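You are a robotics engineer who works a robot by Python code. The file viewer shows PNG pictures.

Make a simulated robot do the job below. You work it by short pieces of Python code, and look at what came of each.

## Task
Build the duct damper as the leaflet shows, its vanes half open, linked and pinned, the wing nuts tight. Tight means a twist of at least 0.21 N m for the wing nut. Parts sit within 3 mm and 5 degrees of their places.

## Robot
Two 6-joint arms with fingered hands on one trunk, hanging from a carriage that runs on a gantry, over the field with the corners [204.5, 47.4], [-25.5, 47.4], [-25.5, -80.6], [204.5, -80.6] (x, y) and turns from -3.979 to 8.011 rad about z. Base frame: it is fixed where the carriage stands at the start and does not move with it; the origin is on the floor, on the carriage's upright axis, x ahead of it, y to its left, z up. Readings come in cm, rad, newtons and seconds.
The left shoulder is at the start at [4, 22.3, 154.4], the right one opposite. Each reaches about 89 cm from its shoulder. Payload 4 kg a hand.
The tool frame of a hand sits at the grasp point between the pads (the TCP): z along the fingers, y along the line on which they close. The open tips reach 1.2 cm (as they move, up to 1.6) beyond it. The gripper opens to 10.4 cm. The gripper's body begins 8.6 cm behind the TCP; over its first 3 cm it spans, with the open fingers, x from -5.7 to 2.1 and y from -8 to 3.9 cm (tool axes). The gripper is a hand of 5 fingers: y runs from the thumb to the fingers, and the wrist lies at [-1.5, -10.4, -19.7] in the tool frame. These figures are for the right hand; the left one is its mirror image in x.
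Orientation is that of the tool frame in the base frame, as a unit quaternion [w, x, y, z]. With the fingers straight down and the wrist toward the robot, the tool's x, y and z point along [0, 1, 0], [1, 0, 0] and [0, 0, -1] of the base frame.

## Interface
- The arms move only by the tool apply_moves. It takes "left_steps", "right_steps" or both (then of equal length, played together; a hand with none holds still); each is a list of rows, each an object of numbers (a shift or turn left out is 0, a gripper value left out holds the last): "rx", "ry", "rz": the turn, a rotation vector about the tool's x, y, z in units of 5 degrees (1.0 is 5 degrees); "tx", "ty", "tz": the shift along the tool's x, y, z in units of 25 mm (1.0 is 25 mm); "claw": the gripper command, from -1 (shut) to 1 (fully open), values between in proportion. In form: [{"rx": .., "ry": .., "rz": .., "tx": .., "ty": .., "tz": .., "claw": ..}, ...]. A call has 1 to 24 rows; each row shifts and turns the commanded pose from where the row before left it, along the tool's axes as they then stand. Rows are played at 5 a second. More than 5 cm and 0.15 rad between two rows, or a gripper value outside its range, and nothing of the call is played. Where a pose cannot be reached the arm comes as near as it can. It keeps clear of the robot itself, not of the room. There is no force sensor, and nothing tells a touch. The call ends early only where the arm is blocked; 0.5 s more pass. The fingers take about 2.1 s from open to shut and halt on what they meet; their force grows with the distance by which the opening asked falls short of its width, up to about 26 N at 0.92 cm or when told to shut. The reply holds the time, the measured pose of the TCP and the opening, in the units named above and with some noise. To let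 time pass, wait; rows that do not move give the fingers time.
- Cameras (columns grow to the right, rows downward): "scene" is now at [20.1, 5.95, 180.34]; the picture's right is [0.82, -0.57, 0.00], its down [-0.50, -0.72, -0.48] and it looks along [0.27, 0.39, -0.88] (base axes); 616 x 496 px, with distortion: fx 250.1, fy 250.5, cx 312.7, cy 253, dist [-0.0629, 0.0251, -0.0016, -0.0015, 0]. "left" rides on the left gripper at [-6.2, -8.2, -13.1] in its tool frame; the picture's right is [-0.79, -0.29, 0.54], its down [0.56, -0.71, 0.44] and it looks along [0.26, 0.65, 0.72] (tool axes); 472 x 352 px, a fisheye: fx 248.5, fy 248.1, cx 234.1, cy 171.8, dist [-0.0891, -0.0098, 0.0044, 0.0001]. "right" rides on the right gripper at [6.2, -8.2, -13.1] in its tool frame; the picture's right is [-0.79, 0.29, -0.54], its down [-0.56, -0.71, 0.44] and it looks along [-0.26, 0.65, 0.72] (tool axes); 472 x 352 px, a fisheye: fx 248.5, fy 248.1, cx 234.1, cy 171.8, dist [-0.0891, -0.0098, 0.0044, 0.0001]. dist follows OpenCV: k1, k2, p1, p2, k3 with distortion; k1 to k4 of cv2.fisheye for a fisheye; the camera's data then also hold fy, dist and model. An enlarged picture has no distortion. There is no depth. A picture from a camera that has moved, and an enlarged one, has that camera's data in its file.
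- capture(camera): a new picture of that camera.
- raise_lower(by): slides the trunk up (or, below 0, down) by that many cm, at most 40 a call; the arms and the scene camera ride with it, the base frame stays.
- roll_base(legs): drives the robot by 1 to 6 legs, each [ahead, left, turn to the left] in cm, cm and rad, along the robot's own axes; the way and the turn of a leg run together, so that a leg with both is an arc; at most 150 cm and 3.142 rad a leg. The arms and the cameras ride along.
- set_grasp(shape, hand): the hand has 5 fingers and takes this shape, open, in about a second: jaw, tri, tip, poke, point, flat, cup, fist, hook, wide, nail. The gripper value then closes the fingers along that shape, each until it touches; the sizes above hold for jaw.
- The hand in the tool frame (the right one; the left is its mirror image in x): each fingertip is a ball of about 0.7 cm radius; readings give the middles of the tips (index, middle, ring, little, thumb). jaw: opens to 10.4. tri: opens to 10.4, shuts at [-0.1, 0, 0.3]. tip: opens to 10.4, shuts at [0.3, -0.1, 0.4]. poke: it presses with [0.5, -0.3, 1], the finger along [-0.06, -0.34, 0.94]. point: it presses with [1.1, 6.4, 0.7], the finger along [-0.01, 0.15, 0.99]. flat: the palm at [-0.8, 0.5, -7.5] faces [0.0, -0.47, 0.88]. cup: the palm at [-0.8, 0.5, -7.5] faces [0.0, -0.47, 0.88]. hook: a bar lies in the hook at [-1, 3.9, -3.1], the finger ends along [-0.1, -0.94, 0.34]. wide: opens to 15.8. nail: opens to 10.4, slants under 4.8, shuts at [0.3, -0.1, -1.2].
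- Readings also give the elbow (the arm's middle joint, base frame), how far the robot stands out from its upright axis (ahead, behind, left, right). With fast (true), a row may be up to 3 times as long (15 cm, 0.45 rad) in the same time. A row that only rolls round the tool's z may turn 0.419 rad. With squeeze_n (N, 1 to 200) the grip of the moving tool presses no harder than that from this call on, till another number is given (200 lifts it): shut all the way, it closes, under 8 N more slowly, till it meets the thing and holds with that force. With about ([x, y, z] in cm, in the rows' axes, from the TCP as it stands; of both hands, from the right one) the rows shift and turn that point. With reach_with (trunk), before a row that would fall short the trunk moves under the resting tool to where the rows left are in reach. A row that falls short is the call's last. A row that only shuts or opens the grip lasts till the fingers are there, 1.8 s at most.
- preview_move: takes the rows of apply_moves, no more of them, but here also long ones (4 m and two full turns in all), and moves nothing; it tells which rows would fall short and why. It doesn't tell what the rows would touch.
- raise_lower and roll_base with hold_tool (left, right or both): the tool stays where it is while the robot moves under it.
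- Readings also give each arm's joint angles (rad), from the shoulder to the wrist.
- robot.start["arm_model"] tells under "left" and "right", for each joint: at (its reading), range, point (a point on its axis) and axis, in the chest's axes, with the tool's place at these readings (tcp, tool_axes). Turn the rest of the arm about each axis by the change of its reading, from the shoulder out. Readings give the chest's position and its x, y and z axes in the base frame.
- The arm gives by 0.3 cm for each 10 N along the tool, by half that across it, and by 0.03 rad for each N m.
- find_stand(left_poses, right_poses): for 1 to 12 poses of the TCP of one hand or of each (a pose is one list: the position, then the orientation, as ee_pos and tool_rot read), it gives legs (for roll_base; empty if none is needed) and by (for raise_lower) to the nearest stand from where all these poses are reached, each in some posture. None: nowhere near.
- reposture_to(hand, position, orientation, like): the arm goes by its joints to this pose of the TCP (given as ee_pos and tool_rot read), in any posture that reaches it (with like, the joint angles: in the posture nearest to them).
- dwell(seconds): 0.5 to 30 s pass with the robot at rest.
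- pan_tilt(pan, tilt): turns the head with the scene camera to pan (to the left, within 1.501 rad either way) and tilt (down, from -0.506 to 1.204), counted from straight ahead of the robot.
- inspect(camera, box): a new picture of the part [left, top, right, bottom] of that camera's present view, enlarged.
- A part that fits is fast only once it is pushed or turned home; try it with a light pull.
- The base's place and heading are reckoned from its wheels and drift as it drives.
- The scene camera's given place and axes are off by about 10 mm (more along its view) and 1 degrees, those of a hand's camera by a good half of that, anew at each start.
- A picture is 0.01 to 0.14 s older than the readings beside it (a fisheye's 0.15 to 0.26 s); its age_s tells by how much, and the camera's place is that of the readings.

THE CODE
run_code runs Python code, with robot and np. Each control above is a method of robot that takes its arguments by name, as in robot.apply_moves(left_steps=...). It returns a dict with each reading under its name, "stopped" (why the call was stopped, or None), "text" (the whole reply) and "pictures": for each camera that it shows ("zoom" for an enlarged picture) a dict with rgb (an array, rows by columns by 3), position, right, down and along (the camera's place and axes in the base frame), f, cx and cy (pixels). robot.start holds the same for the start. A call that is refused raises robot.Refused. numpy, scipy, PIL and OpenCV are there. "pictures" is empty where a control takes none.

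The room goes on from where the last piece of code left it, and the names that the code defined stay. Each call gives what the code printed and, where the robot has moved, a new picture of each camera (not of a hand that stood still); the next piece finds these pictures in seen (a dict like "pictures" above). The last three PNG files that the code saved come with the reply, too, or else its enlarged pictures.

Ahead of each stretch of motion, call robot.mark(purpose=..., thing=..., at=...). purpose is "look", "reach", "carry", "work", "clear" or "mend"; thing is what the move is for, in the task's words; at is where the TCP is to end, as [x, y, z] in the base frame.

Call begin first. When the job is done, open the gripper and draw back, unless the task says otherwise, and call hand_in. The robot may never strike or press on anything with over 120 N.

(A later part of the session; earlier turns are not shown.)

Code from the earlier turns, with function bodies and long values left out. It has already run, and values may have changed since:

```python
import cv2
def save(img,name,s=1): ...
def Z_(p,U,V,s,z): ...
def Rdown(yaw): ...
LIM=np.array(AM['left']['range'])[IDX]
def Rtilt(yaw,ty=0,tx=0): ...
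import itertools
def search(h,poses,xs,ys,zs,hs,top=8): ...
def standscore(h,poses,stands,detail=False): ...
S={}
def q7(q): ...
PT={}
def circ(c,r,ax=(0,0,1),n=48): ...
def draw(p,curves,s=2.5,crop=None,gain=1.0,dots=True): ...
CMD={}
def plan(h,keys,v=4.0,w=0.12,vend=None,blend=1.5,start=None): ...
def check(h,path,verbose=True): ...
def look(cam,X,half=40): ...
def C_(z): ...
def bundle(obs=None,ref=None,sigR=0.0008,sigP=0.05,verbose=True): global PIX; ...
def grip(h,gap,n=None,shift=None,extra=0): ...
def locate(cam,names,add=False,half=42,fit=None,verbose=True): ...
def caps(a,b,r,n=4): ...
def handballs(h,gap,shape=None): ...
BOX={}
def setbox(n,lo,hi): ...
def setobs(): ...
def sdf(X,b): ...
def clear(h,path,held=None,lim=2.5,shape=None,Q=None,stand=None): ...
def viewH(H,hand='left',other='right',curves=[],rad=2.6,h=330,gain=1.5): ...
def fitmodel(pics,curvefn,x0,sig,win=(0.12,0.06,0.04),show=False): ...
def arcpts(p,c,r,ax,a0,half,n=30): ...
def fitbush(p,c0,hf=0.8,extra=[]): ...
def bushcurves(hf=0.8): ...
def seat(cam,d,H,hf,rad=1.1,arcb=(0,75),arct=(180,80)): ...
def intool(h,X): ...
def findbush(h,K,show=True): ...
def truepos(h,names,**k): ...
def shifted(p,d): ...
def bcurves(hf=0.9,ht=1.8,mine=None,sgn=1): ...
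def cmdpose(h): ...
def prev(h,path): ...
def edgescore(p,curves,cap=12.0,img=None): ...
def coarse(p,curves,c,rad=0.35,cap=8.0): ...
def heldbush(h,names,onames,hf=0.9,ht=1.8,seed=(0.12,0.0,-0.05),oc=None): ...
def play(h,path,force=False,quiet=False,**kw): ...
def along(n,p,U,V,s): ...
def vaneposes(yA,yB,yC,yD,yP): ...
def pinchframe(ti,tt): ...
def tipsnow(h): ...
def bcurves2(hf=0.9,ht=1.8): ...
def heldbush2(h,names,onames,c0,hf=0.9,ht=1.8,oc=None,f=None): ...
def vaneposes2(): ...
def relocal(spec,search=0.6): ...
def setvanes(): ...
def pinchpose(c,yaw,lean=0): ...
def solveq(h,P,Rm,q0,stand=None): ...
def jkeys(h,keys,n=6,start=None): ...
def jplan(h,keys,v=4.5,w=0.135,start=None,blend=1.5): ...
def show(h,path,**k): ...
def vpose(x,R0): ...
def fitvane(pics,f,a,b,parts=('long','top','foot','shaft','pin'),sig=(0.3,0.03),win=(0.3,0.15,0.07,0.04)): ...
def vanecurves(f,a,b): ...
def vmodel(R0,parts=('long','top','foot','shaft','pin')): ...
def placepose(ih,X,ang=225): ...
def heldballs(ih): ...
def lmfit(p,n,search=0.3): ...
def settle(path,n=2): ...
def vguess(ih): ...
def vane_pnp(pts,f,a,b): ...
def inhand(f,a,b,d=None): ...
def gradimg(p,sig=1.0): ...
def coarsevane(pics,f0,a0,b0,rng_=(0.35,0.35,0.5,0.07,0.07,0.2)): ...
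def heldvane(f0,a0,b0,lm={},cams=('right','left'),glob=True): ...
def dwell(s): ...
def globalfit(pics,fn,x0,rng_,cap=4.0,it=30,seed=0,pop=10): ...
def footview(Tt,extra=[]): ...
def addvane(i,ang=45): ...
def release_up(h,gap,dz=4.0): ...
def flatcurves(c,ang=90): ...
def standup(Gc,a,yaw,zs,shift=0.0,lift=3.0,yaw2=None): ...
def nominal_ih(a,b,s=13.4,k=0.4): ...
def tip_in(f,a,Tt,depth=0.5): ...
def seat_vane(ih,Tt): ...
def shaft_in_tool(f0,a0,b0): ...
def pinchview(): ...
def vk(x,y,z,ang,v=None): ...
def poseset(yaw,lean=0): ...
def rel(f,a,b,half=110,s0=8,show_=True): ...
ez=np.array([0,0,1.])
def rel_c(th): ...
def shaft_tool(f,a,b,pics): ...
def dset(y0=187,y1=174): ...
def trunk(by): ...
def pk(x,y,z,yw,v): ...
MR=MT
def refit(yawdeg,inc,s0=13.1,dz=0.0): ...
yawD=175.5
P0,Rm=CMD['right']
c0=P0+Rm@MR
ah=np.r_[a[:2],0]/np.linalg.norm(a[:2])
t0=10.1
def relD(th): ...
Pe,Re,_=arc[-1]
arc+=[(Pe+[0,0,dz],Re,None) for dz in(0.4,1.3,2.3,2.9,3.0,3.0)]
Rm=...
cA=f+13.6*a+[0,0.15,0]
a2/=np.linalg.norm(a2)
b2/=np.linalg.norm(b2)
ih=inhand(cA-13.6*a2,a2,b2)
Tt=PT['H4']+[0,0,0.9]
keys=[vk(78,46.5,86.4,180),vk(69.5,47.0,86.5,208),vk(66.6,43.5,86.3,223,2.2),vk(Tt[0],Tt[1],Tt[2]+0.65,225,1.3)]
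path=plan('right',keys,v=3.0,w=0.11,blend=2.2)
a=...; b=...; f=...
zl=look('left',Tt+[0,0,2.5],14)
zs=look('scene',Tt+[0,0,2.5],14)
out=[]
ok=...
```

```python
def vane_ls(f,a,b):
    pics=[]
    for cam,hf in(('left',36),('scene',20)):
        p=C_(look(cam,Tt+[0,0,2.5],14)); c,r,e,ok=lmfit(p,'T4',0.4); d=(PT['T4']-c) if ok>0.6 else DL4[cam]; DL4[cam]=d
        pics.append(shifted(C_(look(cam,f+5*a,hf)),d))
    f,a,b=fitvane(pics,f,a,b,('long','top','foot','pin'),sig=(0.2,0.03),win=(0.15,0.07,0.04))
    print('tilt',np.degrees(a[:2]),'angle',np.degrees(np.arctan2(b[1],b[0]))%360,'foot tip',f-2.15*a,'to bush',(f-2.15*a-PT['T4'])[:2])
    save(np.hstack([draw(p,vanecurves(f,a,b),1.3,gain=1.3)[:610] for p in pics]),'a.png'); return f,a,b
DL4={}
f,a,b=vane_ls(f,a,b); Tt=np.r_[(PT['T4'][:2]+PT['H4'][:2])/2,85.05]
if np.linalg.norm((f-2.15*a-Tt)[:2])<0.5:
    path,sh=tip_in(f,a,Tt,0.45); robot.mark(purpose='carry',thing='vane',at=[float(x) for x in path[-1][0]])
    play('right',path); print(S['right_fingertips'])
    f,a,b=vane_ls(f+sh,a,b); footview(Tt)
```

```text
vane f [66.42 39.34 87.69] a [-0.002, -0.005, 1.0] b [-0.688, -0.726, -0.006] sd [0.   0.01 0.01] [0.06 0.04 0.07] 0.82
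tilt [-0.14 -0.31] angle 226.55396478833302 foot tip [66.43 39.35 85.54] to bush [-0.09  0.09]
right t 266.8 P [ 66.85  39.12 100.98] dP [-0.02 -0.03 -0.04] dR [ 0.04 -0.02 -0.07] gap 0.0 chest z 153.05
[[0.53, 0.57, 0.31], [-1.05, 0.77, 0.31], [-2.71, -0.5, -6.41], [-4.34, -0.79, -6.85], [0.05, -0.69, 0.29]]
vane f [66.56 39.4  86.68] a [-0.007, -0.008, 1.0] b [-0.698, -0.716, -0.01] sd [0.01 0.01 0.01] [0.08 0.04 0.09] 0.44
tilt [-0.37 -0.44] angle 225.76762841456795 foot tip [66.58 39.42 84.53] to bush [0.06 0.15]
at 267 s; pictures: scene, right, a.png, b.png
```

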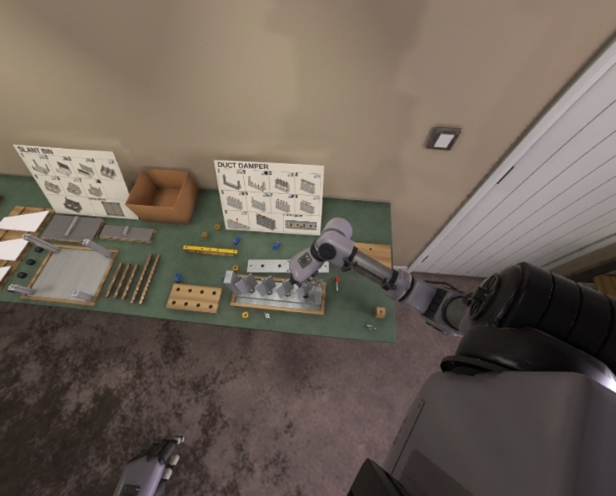

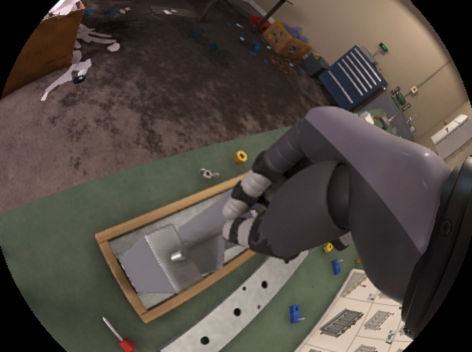

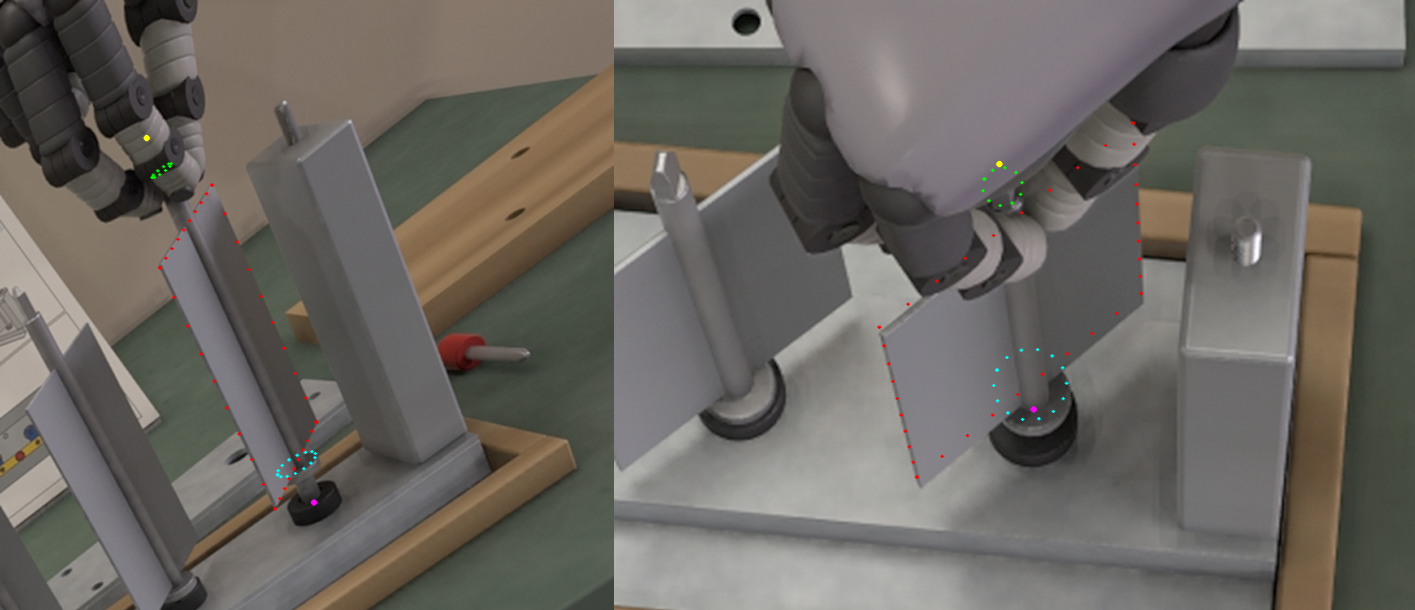

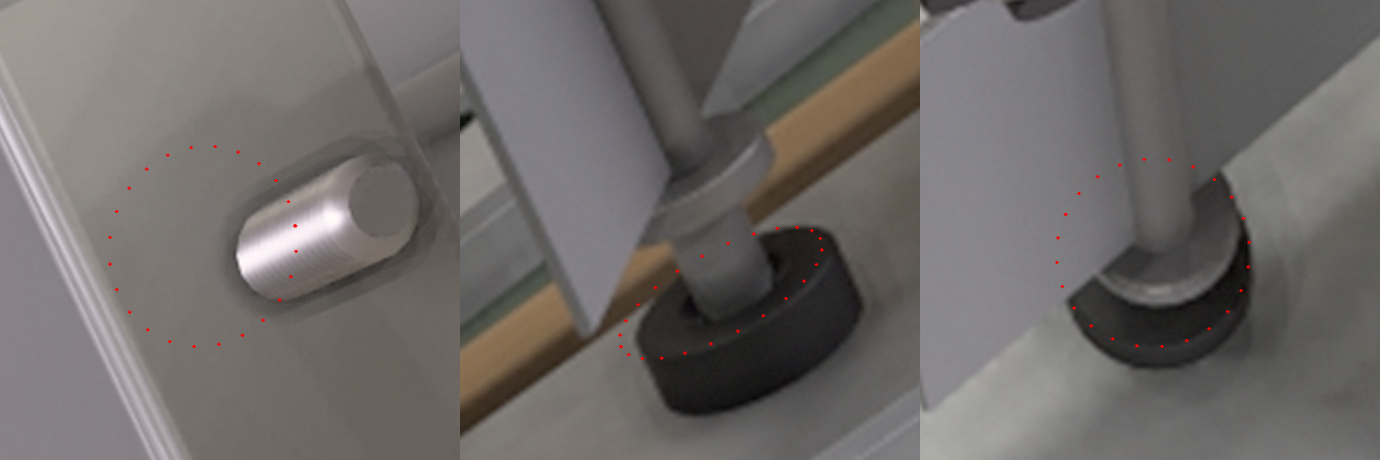

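```python
P,Rm=CMD['right']; Pg=P+[0.0,0.04,-1.3]
robot.mark(purpose='carry',thing='vane',at=[float(x) for x in Pg])
play('right',settle([(P+(Pg-P)*t,Rm,None) for t in(0.2,0.5,0.8,1)],2)); print(S['right_fingertips'])
f,a,b=vane_ls(f+[0,-0.1,-1.25],a,b); footview(Tt)
```

```text
right t 268.2 P [66.79 39.1  99.62] dP [-0.08 -0.09 -0.1 ] dR [ 0.04 -0.02 -0.07] gap 0.0 chest z 153.05
[[0.53, 0.57, 0.31], [-1.05, 0.77, 0.31], [-2.71, -0.5, -6.41], [-4.34, -0.79, -6.85], [0.05, -0.69, 0.29]]
vane f [66.51 39.25 85.57] a [-0.003, -0.001, 1.0] b [-0.689, -0.725, -0.002] sd [0.   0.01 0.02] [0.07 0.04 0.06] 0.7
tilt [-0.16 -0.03] angle 226.4766073611222 foot tip [66.51 39.25 83.42] to bush [-0.01 -0.01]
at 268 s; pictures: scene, right, a.png, b.png
```

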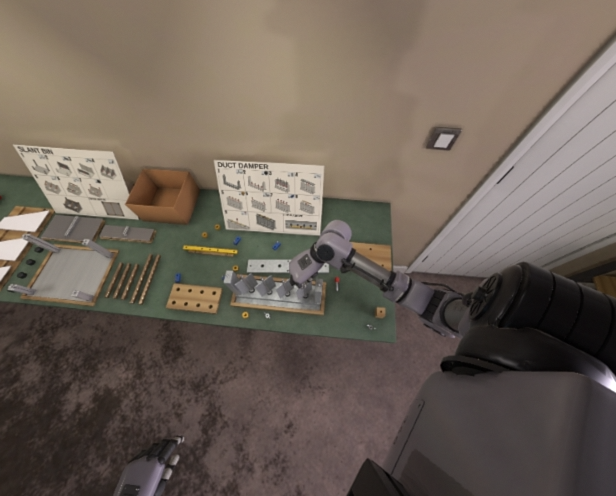

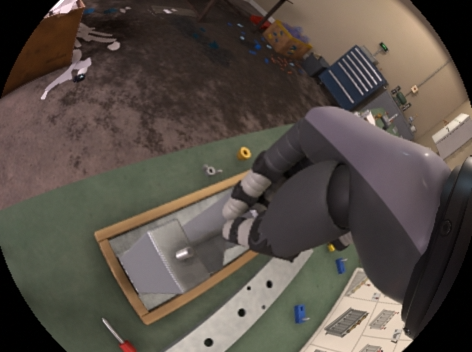

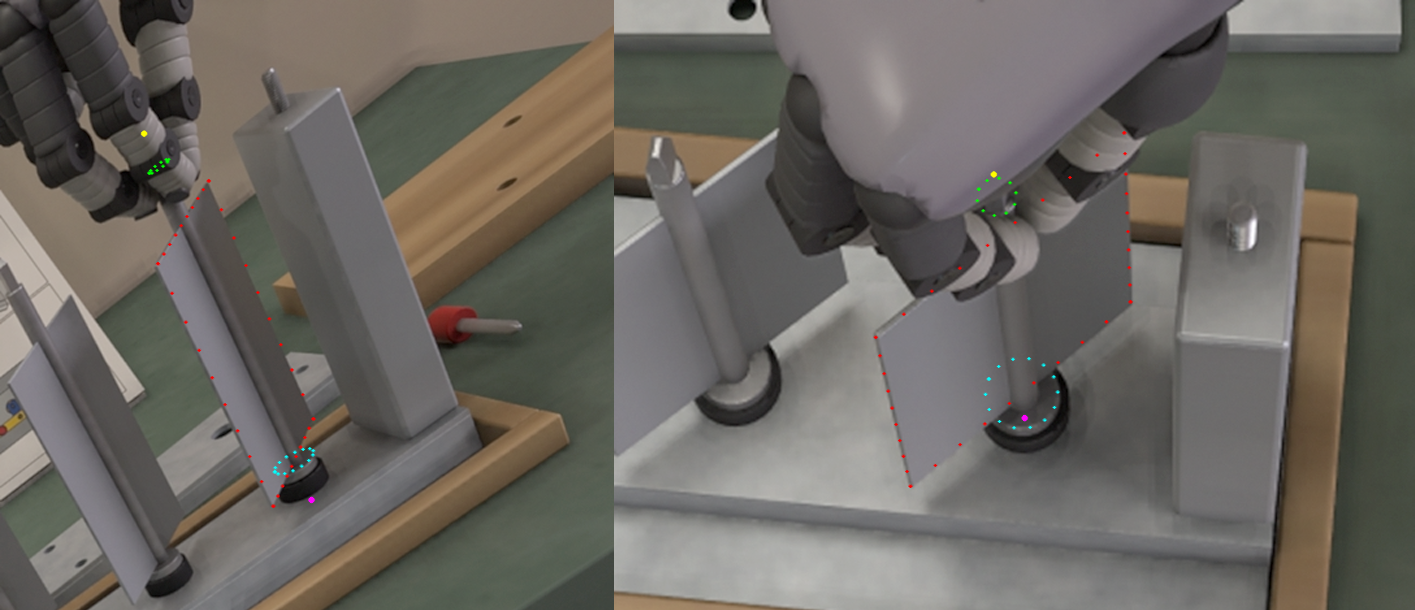

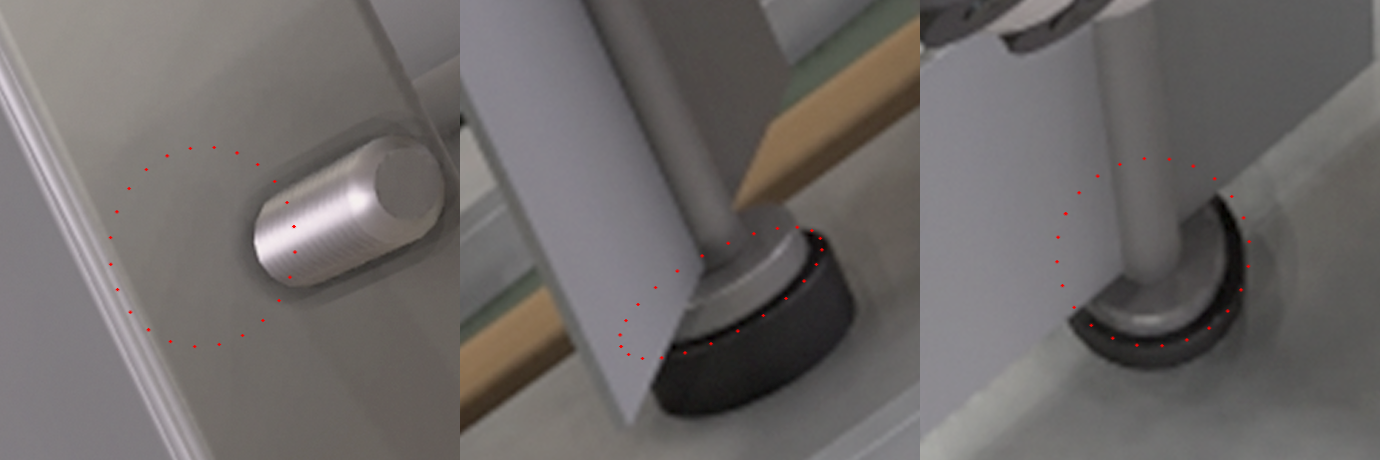

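```python
P,Rm=CMD['right']; addvane(4)
robot.mark(purpose='clear',thing='vane',at=[float(P[0]),float(P[1]),float(P[2]+6)])
play('right',[(P,Rm,2.8),(P,Rm,None),(P,Rm,None)]+[(P+[0,0,z],Rm,None) for z in(0.8,2.4,4.5,6)])
print({k:PT[k].round(2).tolist() for k in PT if k[0] in 'RSNYKL'})
rc=(PT['RH2']+PT['RH3'])/2
railposes=[(np.r_[rc[:2],83.0],Rdown(275.3)),(np.r_[rc[:2],92],Rdown(275.3)),(np.r_[rc[0],50,103.5],Rdown(272)),(np.array([56,39.2,103.5]),Rdown(270)),(np.array([56,39.2,98.3]),Rdown(270))]
search('right',railposes,np.arange(78,112,4.),np.arange(-6,24,3.),[140,143,146,149,153],[150,160,170,180,190,200],top=12)
search('right',railposes,[86.8],[-2.1],[135,138,141,144,147,150,153],[150,160,170,180,190,200],top=4)
```

```text
right t 271.3 P [ 66.78  39.11 105.77] dP [-0.09 -0.08  0.05] dR [ 0.04 -0.02 -0.17] gap 2.63 chest z 153.05
{'K1': [26.52, 44.55, 83.69], 'K2': [18.66, 47.4, 83.64], 'K3': [37.53, 31.56, 83.7], 'K4': [38.79, 27.17, 83.73], 'L2': [20.48, 55.22, 83.86], 'L3': [23.99, 55.18, 83.9], 'L4': [27.52, 55.17, 83.93], 'L5': [34.51, 55.19, 83.88], 'NL': [52.89, 30.44, 82.82], 'NR': [91.88, 29.72, 82.83], 'RH1': [47.52, 50.19, 83.28], 'RH2': [54.48, 50.84, 83.26], 'RH3': [61.45, 51.48, 83.28], 'RH4': [68.44, 52.14, 83.25], 'RMB': [57.77, 53.25, 83.27], 'RMF': [58.14, 49.04, 83.31], 'RSL': [42.63, 49.73, 83.29], 'RSR': [73.3, 52.57, 83.26], 'SL': [40.61, 39.17, 100.15], 'SR': [71.37, 39.2, 100.11], 'Y1': [24.24, 66.34, 83.99], 'Y2': [44.76, 29.68, 83.91], 'Y3': [36.79, 47.96, 83.92], 'Y4': [19.72, 61.87, 84.06]}
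(np.float64(106.0), np.float64(15.0), 146, 200) 0.62 [0.6 0.7 0.7 0.6 0.7]
(np.float64(106.0), np.float64(18.0), 146, 200) 0.58 [0.7 0.7 0.7 0.6 0.6]
(np.float64(106.0), np.float64(21.0), 149, 200) 0.56 [0.6 0.7 0.7 0.6 0.6]
(np.float64(110.0), np.float64(15.0), 140, 200) 0.56 [0.6 0.6 0.8 0.6 0.6]
(np.float64(102.0), np.float64(21.0), 153, 200) 0.56 [0.6 0.8 0.7 0.6 0.7]
(np.float64(110.0), np.float64(15.0), 143, 200) 0.56 [0.6 0.6 0.8 0.6 0.6]
(np.float64(106.0), np.float64(21.0), 146, 200) 0.56 [0.7 0.7 0.6 0.6 0.6]
(np.float64(98.0), np.float64(12.0), 149, 190) 0.54 [0.6 0.6 0.7 0.6 0.5]
(np.float64(98.0), np.float64(9.0), 146, 190) 0.53 [0.6 0.6 0.7 0.5 0.6]
(np.float64(110.0), np.float64(12.0), 140, 200) 0.53 [0.5 0.6 0.6 0.7 0.6]
(np.float64(110.0), np.float64(18.0), 140, 200) 0.52 [0.6 0.6 0.7 0.5 0.5]
(np.float64(110.0), np.float64(18.0), 143, 200) 0.52 [0.6 0.6 0.8 0.5 0.5]
(86.8, -2.1, 147, 180) 0.27 [0.3 0.4 0.7 0.6 0.7]
(86.8, -2.1, 144, 170) 0.18 [0.3 0.2 0.2 0.2 0.2]
(86.8, -2.1, 141, 170) 0.16 [0.3 0.2 0.2 0.2 0.2]
(86.8, -2.1, 138, 170) 0.15 [0.2 0.1 0.2 0.3 0.2]
at 271 s; pictures: scene, right
```

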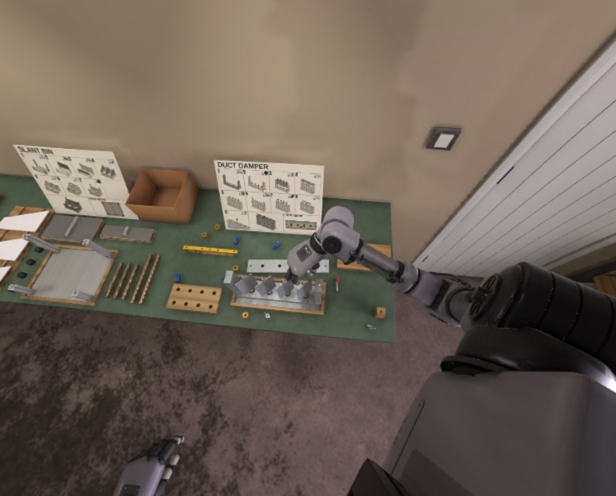

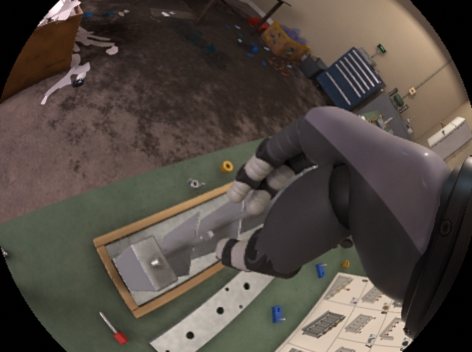

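```python
z=look('scene',[47,74,95],50); save(cv2.resize(z['rgb'],None,fx=2,fy=2,interpolation=cv2.INTER_CUBIC),'a.png')
z2=look('scene',[32,52,83],48); save(cv2.resize(z2['rgb'],None,fx=2,fy=2,interpolation=cv2.INTER_CUBIC),'b.png')
z3=look('left',[56,40,92],60); save(cv2.resize(z3['rgb'],None,fx=2,fy=2,interpolation=cv2.INTER_CUBIC),'c.png')
```

```text
at 271 s; pictures: a.png, b.png, c.png
```

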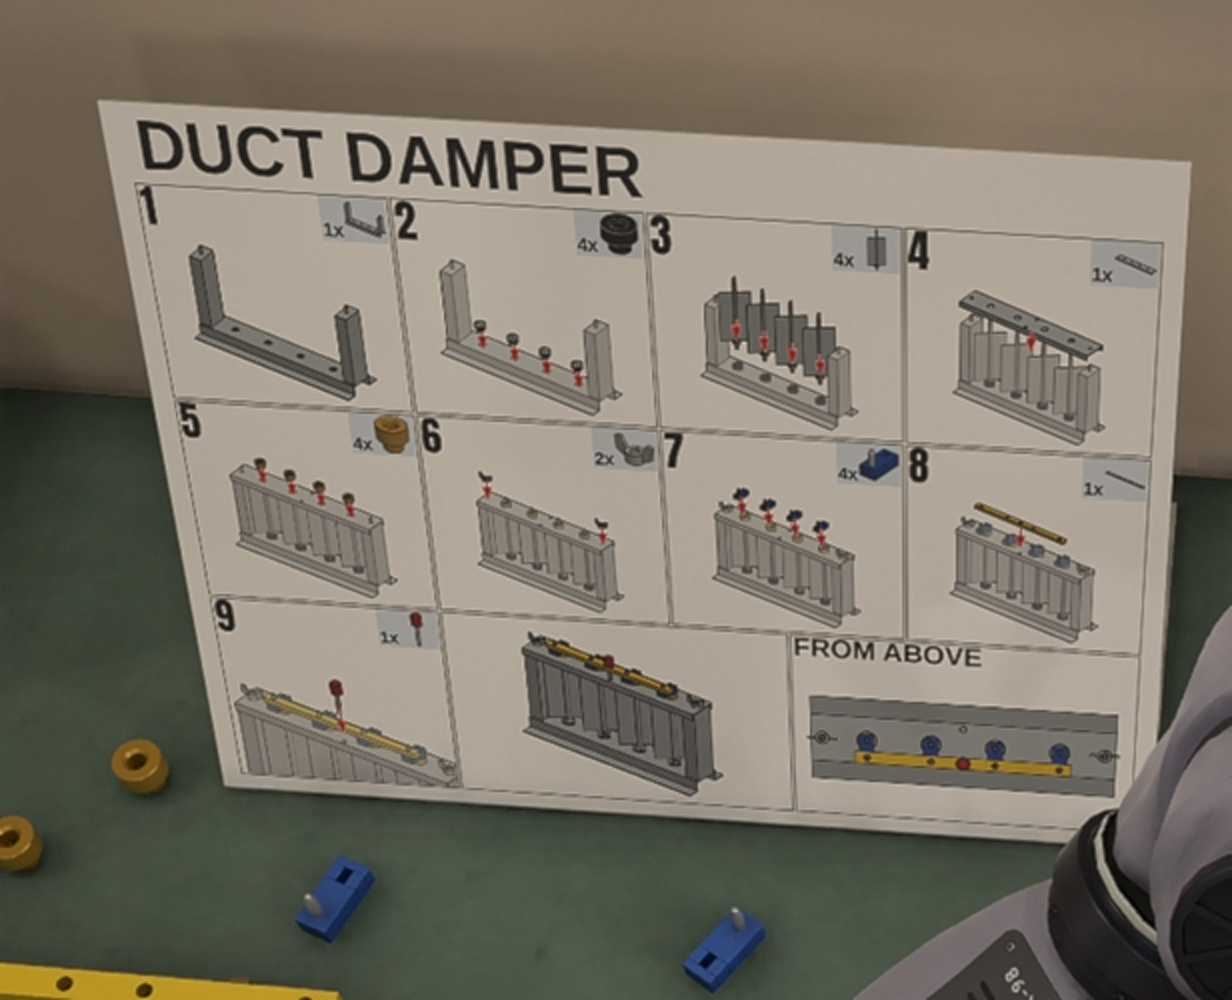

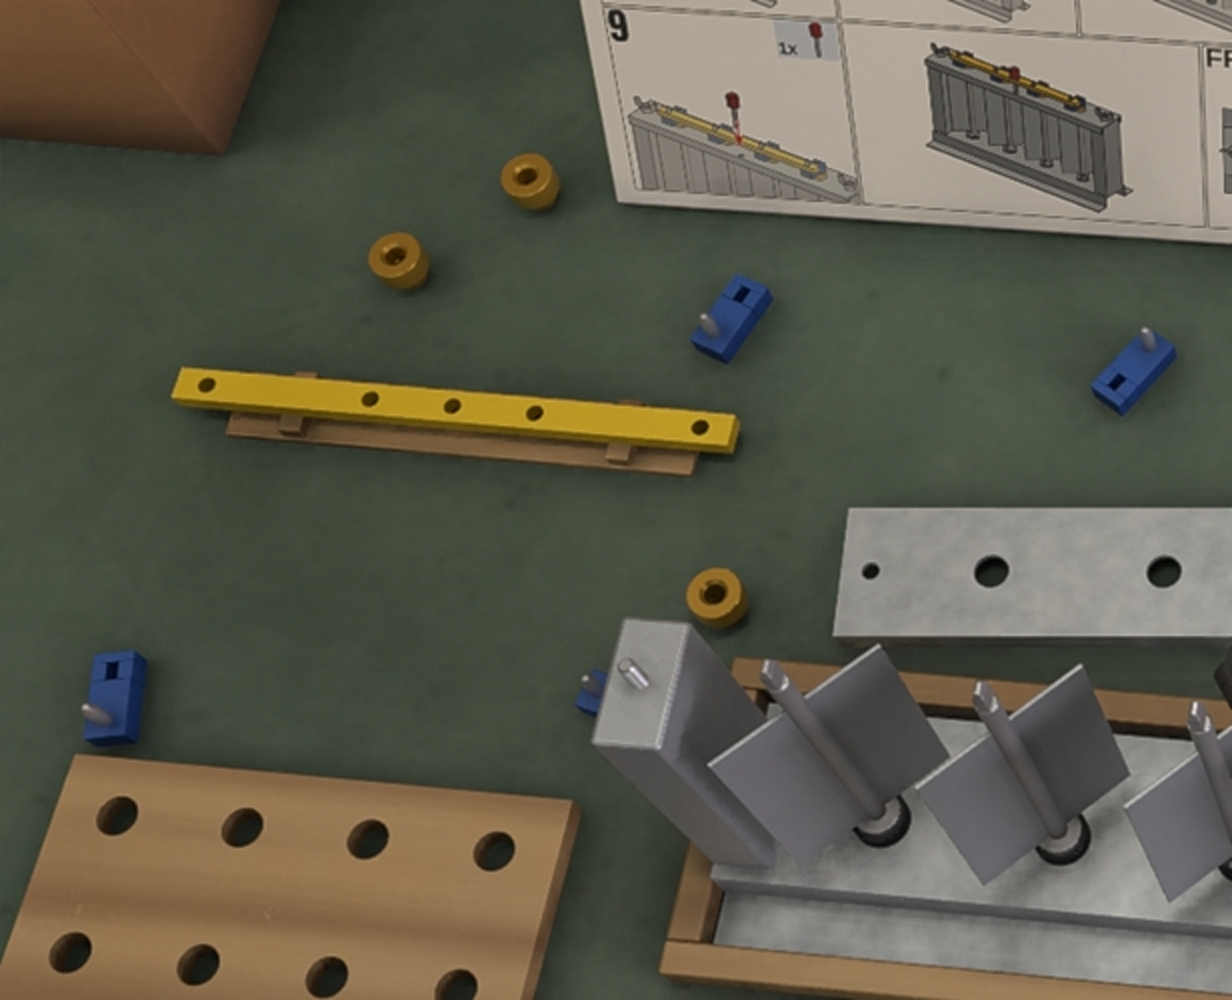

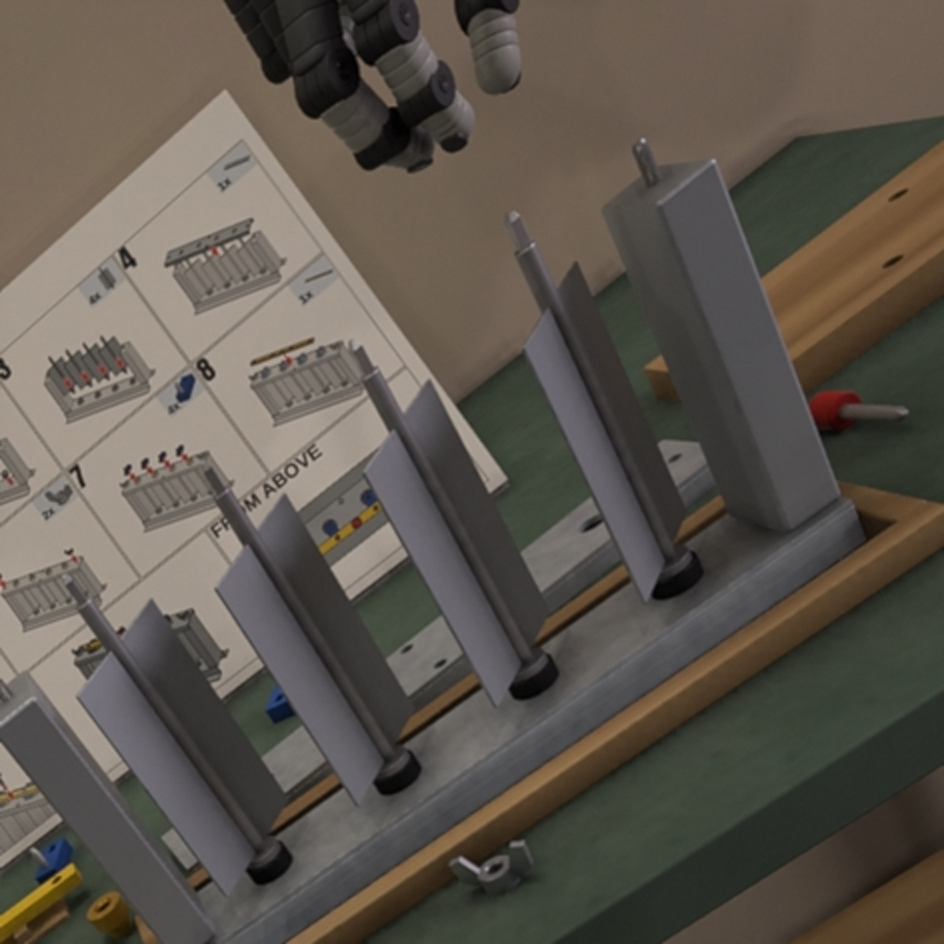

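```python
p=C_(z2); CR={}
for n,sl,pn in(('C1',(1116,385),(1151,349)),('C2',(742,293),(713,329)),('C3',(112,669),(106,718))):
    A=Z_(p,*sl,2,82.95); B=Z_(p,*pn,2,82.95); CR[n]=(A,np.degrees(np.arctan2(*(B-A)[1::-1]))%360); print(n,A,B,CR[n][1],np.linalg.norm(B-A))
print('C4 pin',Z_(p,597,694,2,82.95))
zc=look('left',[34.3,43.7,83],14); zc2=look('scene',[34.3,43.7,83],12); save(np.hstack([zc['rgb'],zc2['rgb'][:472]]),'a.png')
print(LIM)
```

```text
C1 [51.16 59.18 82.95] [52.36 61.   82.95] 56.67977112859114 2.1867425135259904
C2 [34.48 62.04 82.95] [33.64 60.2  82.95] 245.41565338750465 2.0144798325103825
C3 [13.21 42.83 82.95] [13.66 40.8  82.95] 282.4314856829313 2.07816070968998
C4 pin [32.82 43.63 82.95]
[[-1.15  2.97]
 [-0.17  2.57]
 [ 0.03  2.51]
 [-2.86  2.86]
 [-2.01  2.01]
 [-3.    3.  ]]
at 271 s; pictures: a.png
```

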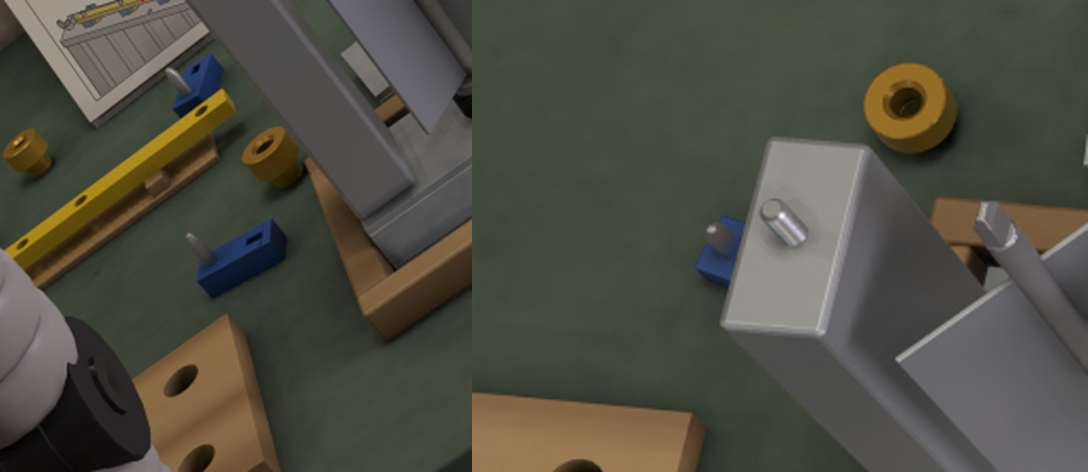

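```python
CR['C4']=(np.array([34.9,43.35,82.95]),172.)
def hclear(h,P,Rm,gap,shape,skip=('bench',),boxes=None):
    B=handballs(h,gap,shape); m=(99,'')
    for k,(X,rad) in B.items():
        W=P+X@Rm.T
        for n,bx in (boxes or BOX).items():
            if n in skip: continue
            d=(sdf(W,bx)-rad).min()
            if d<m[0]: m=(round(float(d),1),k+'-'+n)
    return m
BX=dict(BOX); BX.pop('rail')
def mk(lo,hi): lo=np.array(lo,float); hi=np.array(hi,float); return ((lo+hi)/2,np.eye(3),(hi-lo)/2)
BX['toprail']=mk((39.2,36.2,97.4),(72.8,42.2,98.8)); BX['board8']=mk((13,29,82),(33,39.6,84)); BX['link']=mk((12.3,54.5,82),(35.6,55.9,83.9)); BX['nutL']=mk((39,37.6,98.7),(42.2,40.8,100.6))
for h in('right','left'):
    print(h)
    for n in('Y1','Y2','Y3','Y4','NL'):
        s=''
        for lean in(0,10,-10):
            s+=' | %d: '%lean+' '.join(str(y) for y in range(0,360,15) if hclear(h,PT[n]*[1,1,0]+[0,0,83.8],Rtilt(y,lean,0),3.4,'tri',boxes=BX)[0]>0.7)
        print(n,s)
    for n,(A,dr) in CR.items():
        c=A+0.7*np.array([np.cos(np.radians(dr)),np.sin(np.radians(dr)),0])
        print(n,[(round((dr+k)%360),[hclear(h,c+[0,0,0.1],Rtilt(dr+k,lean,0),2.8,'tri',boxes=BX) for lean in(-15,0,15)]) for k in(-90,90)])
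```

```text
right
Y1  | 0: 315 | 10: 300 315 | -10: 75 150 165
Y2  | 0: 0 15 180 | 10: 0 15 | -10: 0 15 180 195
Y3  | 0: 15 30 45 210 225 240 | 10: 195 210 225 240 | -10: 15 30 45 60 75 225 240
Y4  | 0: 30 45 60 75 90 105 120 135 150 165 180 195 210 225 240 255 270 285 300 315 330 345 | 10: 0 15 30 45 60 75 90 105 120 135 150 165 180 195 240 255 270 285 315 330 345 | -10: 45 60 75 90 105 120 135 150 165 180 195 210 225 240 255 300 315 330 345
NL  | 0:  | 10:  | -10: 195
C1 [(327, [(-1.9, 'cam-leaflet'), (1.7, 'cam-leaflet'), (5.1, 'cam-leaflet')]), (147, [(2.2, 'cam-toprail'), (3.2, 'fingers-leaflet'), (1.8, 'fingers-leaflet')])]
C2 [(155, [(2.6, 'fingers-leaflet'), (1.4, 'fingers-leaflet'), (-0.0, 'fingers-leaflet')]), (335, [(-2.4, 'cam-leaflet'), (0.5, 'cam-leaflet'), (1.0, 'fingers-link')])]
C3 [(192, [(1.4, 'fingers-board8'), (1.3, 'fingers-board8'), (1.2, 'fingers-board8')]), (12, [(1.2, 'fingers-board8'), (1.2, 'fingers-board8'), (0.9, 'fingers-board8')])]
C4 [(82, [(0.2, 'thumb-board8'), (-0.2, 'palm-postL'), (-2.8, 'palm-postL')]), (262, [(0.2, 'fingers-board8'), (0.1, 'fingers-board8'), (0.1, 'fingers-board8')])]
left
Y1  | 0: 90 105 120 135 150 165 | 10: 105 120 135 150 285 | -10: 75 90 105 120 135 150 165
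Y2  | 0: 0 | 10: 0 345 | -10: 165
Y3  | 0: 0 15 30 45 195 210 | 10: 15 30 165 180 195 210 225 | -10: 0 15 30 45
Y4  | 0: 0 15 30 45 60 75 90 105 120 135 150 165 180 195 210 225 240 255 270 315 330 345 | 10: 0 15 30 45 60 75 90 105 120 135 150 165 210 225 240 255 315 330 345 | -10: 15 30 45 60 75 90 105 120 135 150 165 180 195 210 225 240 255 285 300 315 330 345
NL  | 0:  | 10: 345 | -10: 
C1 [(327, [(0.6, 'wrist-leaflet'), (4.7, 'wrist-leaflet'), (5.1, 'thumb-leaflet')]), (147, [(1.7, 'wrist-toprail'), (4.2, 'fingers-leaflet'), (3.8, 'fingers-leaflet')])]
C2 [(155, [(1.4, 'fingers-link'), (2.7, 'fingers-leaflet'), (2.3, 'fingers-leaflet')]), (335, [(-0.4, 'wrist-leaflet'), (2.5, 'fingers-link'), (2.1, 'fingers-link')])]
C3 [(192, [(1.0, 'fingers-board8'), (1.1, 'fingers-board8'), (1.0, 'fingers-board8')]), (12, [(1.4, 'fingers-board8'), (1.3, 'fingers-board8'), (0.9, 'fingers-board8')])]
C4 [(82, [(0.2, 'thumb-board8'), (0.1, 'cam-toprail'), (-0.4, 'cam-toprail')]), (262, [(-2.5, 'palm-postL'), (-0.3, 'palm-postL'), (0.1, 'fingers-board8')])]
at 271 s; pictures: none, as the robot has not moved
```

```python
def pose(x,y,z,yaw,lean=0): return (np.array([x,y,z],float),Rtilt(yaw,lean,0))
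SETS={'rail':railposes,
 'bush':[pose(24.2,66.3,83.9,150,-10),pose(19.7,61.9,83.9,130),pose(36.8,48,83.9,60,-10),pose(44.8,29.7,83.9,100),pose(45.5,39.2,104,130),pose(66.5,39.2,104,130),pose(66.5,39.2,100,130),pose(45.5,39.2,100,130)],
 'nut':[pose(52.9,30.4,83.3,100),pose(91.9,29.7,83.3,110),pose(40.6,39.2,100,90),pose(40.6,39.2,100,180),pose(71.4,39.2,100,90),pose(71.4,39.2,100,180)],
 'crank':[pose(51.5,59.8,83,147),pose(34.2,61.4,83,155),pose(13.4,42,83,192),pose(34.2,43.4,83,82,-15),pose(45.5,38.5,101,180),pose(66.5,38.5,101,180),pose(66.5,38.5,104,180)],
 'link':[pose(24,55.2,83.8,90),pose(56,37,102,90),pose(56,37,105,90)],
 'pin':[pose(78.5,48,83,180),pose(56,37,106,150)]}
xs=np.arange(20,100,6.); ys=np.arange(-22,20,5.); zs=[134,139,144,149,154]; hs=[90,105,120,135,150,165,180]
st=list(itertools.product(xs,ys,zs,hs)); import time; t0=time.time()
MG={}
for k,ps_ in SETS.items():
    MG[k]=standscore('right',ps_,st).min(1).reshape(len(xs),len(ys),len(zs),len(hs)); print(k,time.time()-t0,MG[k].max())
    if time.time()-t0>200: break
def best(keys,top=6,same_z=False):
    M=np.min([MG[k] for k in keys],0).max(2) if same_z else np.min([MG[k].max(2) for k in keys],0)
    for i in np.argsort(-M.ravel())[:top]:
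        ix,iy,ih_=np.unravel_index(i,M.shape); print(keys,(xs[ix],ys[iy],hs[ih_]),round(M[ix,iy,ih_],2),[(k,zs[MG[k][ix,iy,:,ih_].argmax()],round(MG[k][ix,iy,:,ih_].max(),2)) for k in MG])
best(['bush','crank','link']); best(['bush','nut','crank','link','pin']); best(list(SETS))
```

```text
rail 9.366405963897705 0.46353587182591216
bush 24.791775226593018 -5.394024138862161
nut 35.78840255737305 0.18407214055949478
crank 48.94665789604187 -3.471820721133789
link 54.486186504364014 0.1018649559442023
pin 58.22237253189087 0.5872417121491208
['bush', 'crank', 'link'] (np.float64(38.0), np.float64(-7.0), 120) -8.06 [('rail', 154, np.float64(-8.65)), ('bush', 149, np.float64(-7.22)), ('nut', 154, np.float64(-3.04)), ('crank', 154, np.float64(-8.06)), ('link', 144, np.float64(-2.44)), ('pin', 149, np.float64(-8.74))]
['bush', 'crank', 'link'] (np.float64(20.0), np.float64(-17.0), 105) -8.24 [('rail', 144, np.float64(-14.67)), ('bush', 134, np.float64(-7.79)), ('nut', 134, np.float64(-13.47)), ('crank', 134, np.float64(-8.24)), ('link', 139, np.float64(-3.57)), ('pin', 134, np.float64(-22.53))]
['bush', 'crank', 'link'] (np.float64(20.0), np.float64(-7.0), 105) -8.29 [('rail', 149, np.float64(-12.83)), ('bush', 149, np.float64(-8.29)), ('nut', 144, np.float64(-12.17)), ('crank', 139, np.float64(-3.79)), ('link', 149, np.float64(-1.39)), ('pin', 134, np.float64(-15.15))]
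['bush', 'crank', 'link'] (np.float64(26.0), np.float64(-7.0), 105) -8.51 [('rail', 154, np.float64(-11.99)), ('bush', 149, np.float64(-8.51)), ('nut', 144, np.float64(-6.85)), ('crank', 149, np.float64(-6.88)), ('link', 149, np.float64(-1.11)), ('pin', 134, np.float64(-9.13))]
['bush', 'crank', 'link'] (np.float64(20.0), np.float64(-12.0), 105) -8.56 [('rail', 149, np.float64(-13.68)), ('bush', 144, np.float64(-8.56)), ('nut', 144, np.float64(-15.19)), ('crank', 134, np.float64(-3.47)), ('link', 144, np.float64(-5.43)), ('pin', 134, np.float64(-19.35))]
['bush', 'crank', 'link'] (np.float64(26.0), np.float64(-17.0), 105) -8.95 [('rail', 144, np.float64(-13.59)), ('bush', 134, np.float64(-8.95)), ('nut', 139, np.float64(-2.0)), ('crank', 134, np.float64(-6.63)), ('link', 139, np.float64(-1.81)), ('pin', 134, np.float64(-17.99))]
['bush', 'nut', 'crank', 'link', 'pin'] (np.float64(38.0), np.float64(-7.0), 120) -8.74 [('rail', 154, np.float64(-8.65)), ('bush', 149, np.float64(-7.22)), ('nut', 154, np.float64(-3.04)), ('crank', 154, np.float64(-8.06)), ('link', 144, np.float64(-2.44)), ('pin', 149, np.float64(-8.74))]
['bush', 'nut', 'crank', 'link', 'pin'] (np.float64(26.0), np.float64(-7.0), 105) -9.13 [('rail', 154, np.float64(-11.99)), ('bush', 149, np.float64(-8.51)), ('nut', 144, np.float64(-6.85)), ('crank', 149, np.float64(-6.88)), ('link', 149, np.float64(-1.11)), ('pin', 134, np.float64(-9.13))]
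['bush', 'nut', 'crank', 'link', 'pin'] (np.float64(86.0), np.float64(3.0), 180) -9.73 [('rail', 149, np.float64(0.46)), ('bush', 139, np.float64(-9.73)), ('nut', 154, np.float64(-0.28)), ('crank', 139, np.float64(-9.58)), ('link', 134, np.float64(-3.76)), ('pin', 154, np.float64(-0.09))]
['bush', 'nut', 'crank', 'link', 'pin'] (np.float64(80.0), np.float64(8.0), 180) -9.94 [('rail', 154, np.float64(0.37)), ('bush', 149, np.float64(-9.94)), ('nut', 154, np.float64(-7.42)), ('crank', 149, np.float64(-6.35)), ('link', 154, np.float64(-9.88)), ('pin', 154, np.float64(-1.03))]
['bush', 'nut', 'crank', 'link', 'pin'] (np.float64(92.0), np.float64(3.0), 180) -10.54 [('rail', 144, np.float64(0.38)), ('bush', 134, np.float64(-9.52)), ('nut', 154, np.float64(0.01)), ('crank', 139, np.float64(-10.54)), ('link', 134, np.float64(-6.36)), ('pin', 154, np.float64(-0.03))]
['bush', 'nut', 'crank', 'link', 'pin'] (np.float64(80.0), np.float64(3.0), 180) -10.54 [('rail', 154, np.float64(0.37)), ('bush', 144, np.float64(-5.39)), ('nut', 154, np.float64(-9.36)), ('crank', 154, np.float64(-10.54)), ('link', 144, np.float64(-2.2)), ('pin', 154, np.float64(-1.57))]
['rail', 'bush', 'nut', 'crank', 'link', 'pin'] (np.float64(38.0), np.float64(-7.0), 120) -8.74 [('rail', 154, np.float64(-8.65)), ('bush', 149, np.float64(-7.22)), ('nut', 154, np.float64(-3.04)), ('crank', 154, np.float64(-8.06)), ('link', 144, np.float64(-2.44)), ('pin', 149, np.float64(-8.74))]
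['rail', 'bush', 'nut', 'crank', 'link', 'pin'] (np.float64(86.0), np.float64(3.0), 180) -9.73 [('rail', 149, np.float64(0.46)), ('bush', 139, np.float64(-9.73)), ('nut', 154, np.float64(-0.28)), ('crank', 139, np.float64(-9.58)), ('link', 134, np.float64(-3.76)), ('pin', 154, np.float64(-0.09))]
['rail', 'bush', 'nut', 'crank', 'link', 'pin'] (np.float64(80.0), np.float64(8.0), 180) -9.94 [('rail', 154, np.float64(0.37)), ('bush', 149, np.float64(-9.94)), ('nut', 154, np.float64(-7.42)), ('crank', 149, np.float64(-6.35)), ('link', 154, np.float64(-9.88)), ('pin', 154, np.float64(-1.03))]
['rail', 'bush', 'nut', 'crank', 'link', 'pin'] (np.float64(92.0), np.float64(3.0), 180) -10.54 [('rail', 144, np.float64(0.38)), ('bush', 134, np.float64(-9.52)), ('nut', 154, np.float64(0.01)), ('crank', 139, np.float64(-10.54)), ('link', 134, np.float64(-6.36)), ('pin', 154, np.float64(-0.03))]
['rail', 'bush', 'nut', 'crank', 'link', 'pin'] (np.float64(80.0), np.float64(3.0), 180) -10.54 [('rail', 154, np.float64(0.37)), ('bush', 144, np.float64(-5.39)), ('nut', 154, np.float64(-9.36)), ('crank', 154, np.float64(-10.54)), ('link', 144, np.float64(-2.2)), ('pin', 154, np.float64(-1.57))]
['rail', 'bush', 'nut', 'crank', 'link', 'pin'] (np.float64(92.0), np.float64(8.0), 180) -10.7 [('rail', 149, np.float64(0.36)), ('bush', 139, np.float64(-10.7)), ('nut', 154, np.float64(-5.31)), ('crank', 139, np.float64(-9.72)), ('link', 139, np.float64(-9.21)), ('pin', 154, np.float64(-0.02))]
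at 271 s; pictures: none, as the robot has not moved
```

```python
from scipy.interpolate import RegularGridInterpolator as RGI
gx=np.arange(-30,81,5.); gy=np.arange(-95,16,5.); gz=np.arange(-76,-31,5.); gw=np.arange(0,361,20.)
TAB=np.zeros((len(gx),len(gy),len(gz),len(gw))); t0=time.time()
G=np.array(list(itertools.product(gx,gy,gz)))
stG=[(-g[0],-g[1],-g[2],0) for g in G]
for i,w in enumerate(gw[:-1]):
    TAB[...,i]=standscore('right',[(np.zeros(3),Rdown(w))],stG)[:,0].reshape(len(gx),len(gy),len(gz))
TAB[...,-1]=TAB[...,0]; print(time.time()-t0)
TABc=np.where(TAB<-0.15,-0.15+(TAB+0.15)*0.03,TAB); ITP=RGI((gx,gy,gz,gw),TABc,bounds_error=False,fill_value=-1)
def fast(h,X,yaw,ST):
    hd=np.radians(ST[:,3]); d=np.array(X,float)-ST[:,:3]; x=d[:,0]*np.cos(hd)+d[:,1]*np.sin(hd); y=-d[:,0]*np.sin(hd)+d[:,1]*np.cos(hd); w=yaw-ST[:,3]
    if h=='left': y=-y; w=-w
    return ITP(np.c_[x,y,d[:,2],w%360])
import matplotlib; matplotlib.use('Agg'); import matplotlib.pyplot as plt
fig,ax=plt.subplots(2,5,figsize=(17,7))
for r_,iz in enumerate((2,6)):
    for c_,w in enumerate((0,40,100,260,320)):
        ax[r_,c_].imshow(np.clip(TAB[:,:,iz,int(w/20)],-0.3,0.6)[::-1,::-1],extent=(gy[-1]+2.5,gy[0]-2.5,gx[0]-2.5,gx[-1]+2.5),cmap='RdYlGn',vmin=-0.3,vmax=0.6); ax[r_,c_].set_title('z %d yaw %d'%(gz[iz],w))
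plt.tight_layout(); plt.savefig('a.png',dpi=80); plt.close()
```

```text
40.970776081085205
Traceback (most recent call last):
  File "code166", line 15, in <module>
    import matplotlib; matplotlib.use('Agg'); import matplotlib.pyplot as plt
    ^^^^^^^^^^^^^^^^^
ModuleNotFoundError: No module named 'matplotlib'
at 271 s; pictures: none, as the robot has not moved
```

```python
def tile(iz,w):
    A=np.clip((TAB[:,:,iz,int(w/20)][::-1,::-1]+0.3)/0.9,0,1); im=np.dstack([255*(1-A)*(A<0.34)+120*(A>=0.34)*(1-A),255*A*(A>=0.34),0*A]).astype(np.uint8); im=cv2.resize(im,None,fx=11,fy=11,interpolation=cv2.INTER_NEAREST)
    cv2.circle(im,(int((15+2.5+22.3)/5*11),int((82.5-4)/5*11)),4,(255,255,255),-1); cv2.putText(im,'z%d y%d'%(gz[iz],w),(5,245),0,0.5,(255,255,255)); return np.pad(im,((2,2),(2,2),(0,0)))
save(np.vstack([np.hstack([tile(iz,w) for w in(0,40,100,260,320)]) for iz in(2,6)]),'a.png')
xs=np.arange(-22,112,4.); ys=np.arange(-34,20,4.); zs=np.arange(134,161,5.); hs=np.arange(10,200,10.)
ST=np.array(list(itertools.product(xs,ys,zs,hs))); SH=(len(xs),len(ys),len(zs),len(hs)); print(len(ST))
HX=[45.49,52.49,59.48,66.49]
OPT={'left':{'Y1':[75,90,120,150],'Y2':[0,345,90],'Y3':[0,20,45],'Y4':[0,45,90,135,180],'NL':[0,90],'NR':[0,45,90,135,180],'pin':[0,180],'link':[90]},
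     'right':{'Y1':[75,150,165,315],'Y2':[0,15,180,90],'Y3':[15,45,60,210,240],'Y4':[45,90,135,180],'NL':[90,180],'NR':[0,45,90,135,180],'pin':[0,180],'link':[90]}}
XY={k:PT[k][:2] for k in('Y1','Y2','Y3','Y4','NL','NR')}; XY['pin']=np.array([78.5,48]); XY['link']=np.array([24,55.2])
PK={};PL={}
for h in('left','right'):
    for k,ws in OPT[h].items(): PK[h,k]=np.max([fast(h,[*XY[k],83.6],w,ST) for w in ws],0).reshape(SH)
    for k,(A,dr) in CR.items():
        for fin in(0,180): PK[h,k,fin]=fast(h,[A[0],A[1],83],dr+90+fin,ST).reshape(SH)
    for i,x in enumerate(HX):
        W={w:np.minimum(fast(h,[x,39.2,100],w,ST),fast(h,[x,39.2,104],w,ST)).reshape(SH) for w in range(0,360,30)}
        PL[h,i]=np.max(list(W.values()),0); PL[h,i,0]=W[0]; PL[h,i,180]=W[180]
    PL[h,'link']=np.minimum(fast(h,[56,37,102],90,ST),fast(h,[56,37,105],90,ST)).reshape(SH)
    for k,x in(('SL',40.6),('SR',71.4)):
        W=np.array([fast(h,[x,39.2,100],w,ST) for w in range(0,360,30)]); PL[h,k]=np.max([np.min(np.roll(W,-j,0)[:7],0) for j in range(12)],0).reshape(SH)
def top(M,n=4,name=''):
    if M.ndim==4:
        for i in np.argsort(-M.ravel())[:n]: j=np.unravel_index(i,M.shape); print(name,(xs[j[0]],ys[j[1]],zs[j[2]],hs[j[3]]),round(M[j],2))
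    else:
        for i in np.argsort(-M.ravel())[:n]: j=np.unravel_index(i,M.shape); print(name,(xs[j[0]],ys[j[1]],hs[j[2]]),round(M[j],2))
mn=lambda *a: np.min(a,0)
for h in('left','right'):
    bush=mn(*[PK[h,k] for k in('Y1','Y2','Y3','Y4')],*[PL[h,i] for i in range(4)]); top(bush,3,h+' bush')
    for fin in(0,180): top(mn(*[PK[h,k,fin] for k in('C1','C2','C3')],*[PL[h,i,fin] for i in range(4)]),2,h+' crank123 %d'%fin)
    top(mn(PK[h,'link'],PL[h,'link']),2,h+' link'); top(mn(PK[h,'NL'],PL[h,'SL']),2,h+' NL'); top(mn(PK[h,'NR'],PL[h,'SR']),2,h+' NR')
```

```text
54264
left bush (np.float64(14.0), np.float64(-10.0), np.float64(144.0), np.float64(10.0)) 0.49
left bush (np.float64(10.0), np.float64(-10.0), np.float64(144.0), np.float64(10.0)) 0.47
left bush (np.float64(22.0), np.float64(-10.0), np.float64(144.0), np.float64(20.0)) 0.42
left crank123 0 (np.float64(14.0), np.float64(6.0), np.float64(144.0), np.float64(10.0)) -0.04
left crank123 0 (np.float64(46.0), np.float64(6.0), np.float64(154.0), np.float64(30.0)) -0.07
left crank123 180 (np.float64(74.0), np.float64(6.0), np.float64(154.0), np.float64(40.0)) -0.27
left crank123 180 (np.float64(78.0), np.float64(6.0), np.float64(154.0), np.float64(50.0)) -0.31
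left link (np.float64(6.0), np.float64(-22.0), np.float64(144.0), np.float64(10.0)) 0.4
left link (np.float64(10.0), np.float64(-22.0), np.float64(144.0), np.float64(10.0)) 0.39
left NL (np.float64(86.0), np.float64(-6.0), np.float64(154.0), np.float64(80.0)) 0.43
left NL (np.float64(58.0), np.float64(-22.0), np.float64(154.0), np.float64(50.0)) 0.43
left NR (np.float64(90.0), np.float64(-22.0), np.float64(154.0), np.float64(50.0)) 0.4
left NR (np.float64(106.0), np.float64(-18.0), np.float64(154.0), np.float64(70.0)) 0.38
right bush (np.float64(-22.0), np.float64(18.0), np.float64(144.0), np.float64(80.0)) 0.35
right bush (np.float64(-18.0), np.float64(14.0), np.float64(149.0), np.float64(90.0)) 0.34
right bush (np.float64(-14.0), np.float64(14.0), np.float64(149.0), np.float64(90.0)) 0.32
right crank123 0 (np.float64(42.0), np.float64(10.0), np.float64(159.0), np.float64(160.0)) -0.33
right crank123 0 (np.float64(42.0), np.float64(6.0), np.float64(159.0), np.float64(160.0)) -0.35
right crank123 180 (np.float64(2.0), np.float64(10.0), np.float64(144.0), np.float64(90.0)) -0.15
right crank123 180 (np.float64(10.0), np.float64(14.0), np.float64(154.0), np.float64(100.0)) -0.16
right link (np.float64(-22.0), np.float64(10.0), np.float64(144.0), np.float64(80.0)) 0.43
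right link (np.float64(-18.0), np.float64(-2.0), np.float64(144.0), np.float64(90.0)) 0.4
right NL (np.float64(70.0), np.float64(-22.0), np.float64(154.0), np.float64(170.0)) 0.41
right NL (np.float64(58.0), np.float64(-22.0), np.float64(154.0), np.float64(160.0)) 0.41
right NR (np.float64(54.0), np.float64(-22.0), np.float64(154.0), np.float64(130.0)) 0.43
right NR (np.float64(90.0), np.float64(-22.0), np.float64(154.0), np.float64(160.0)) 0.42
at 271 s; pictures: a.png
```

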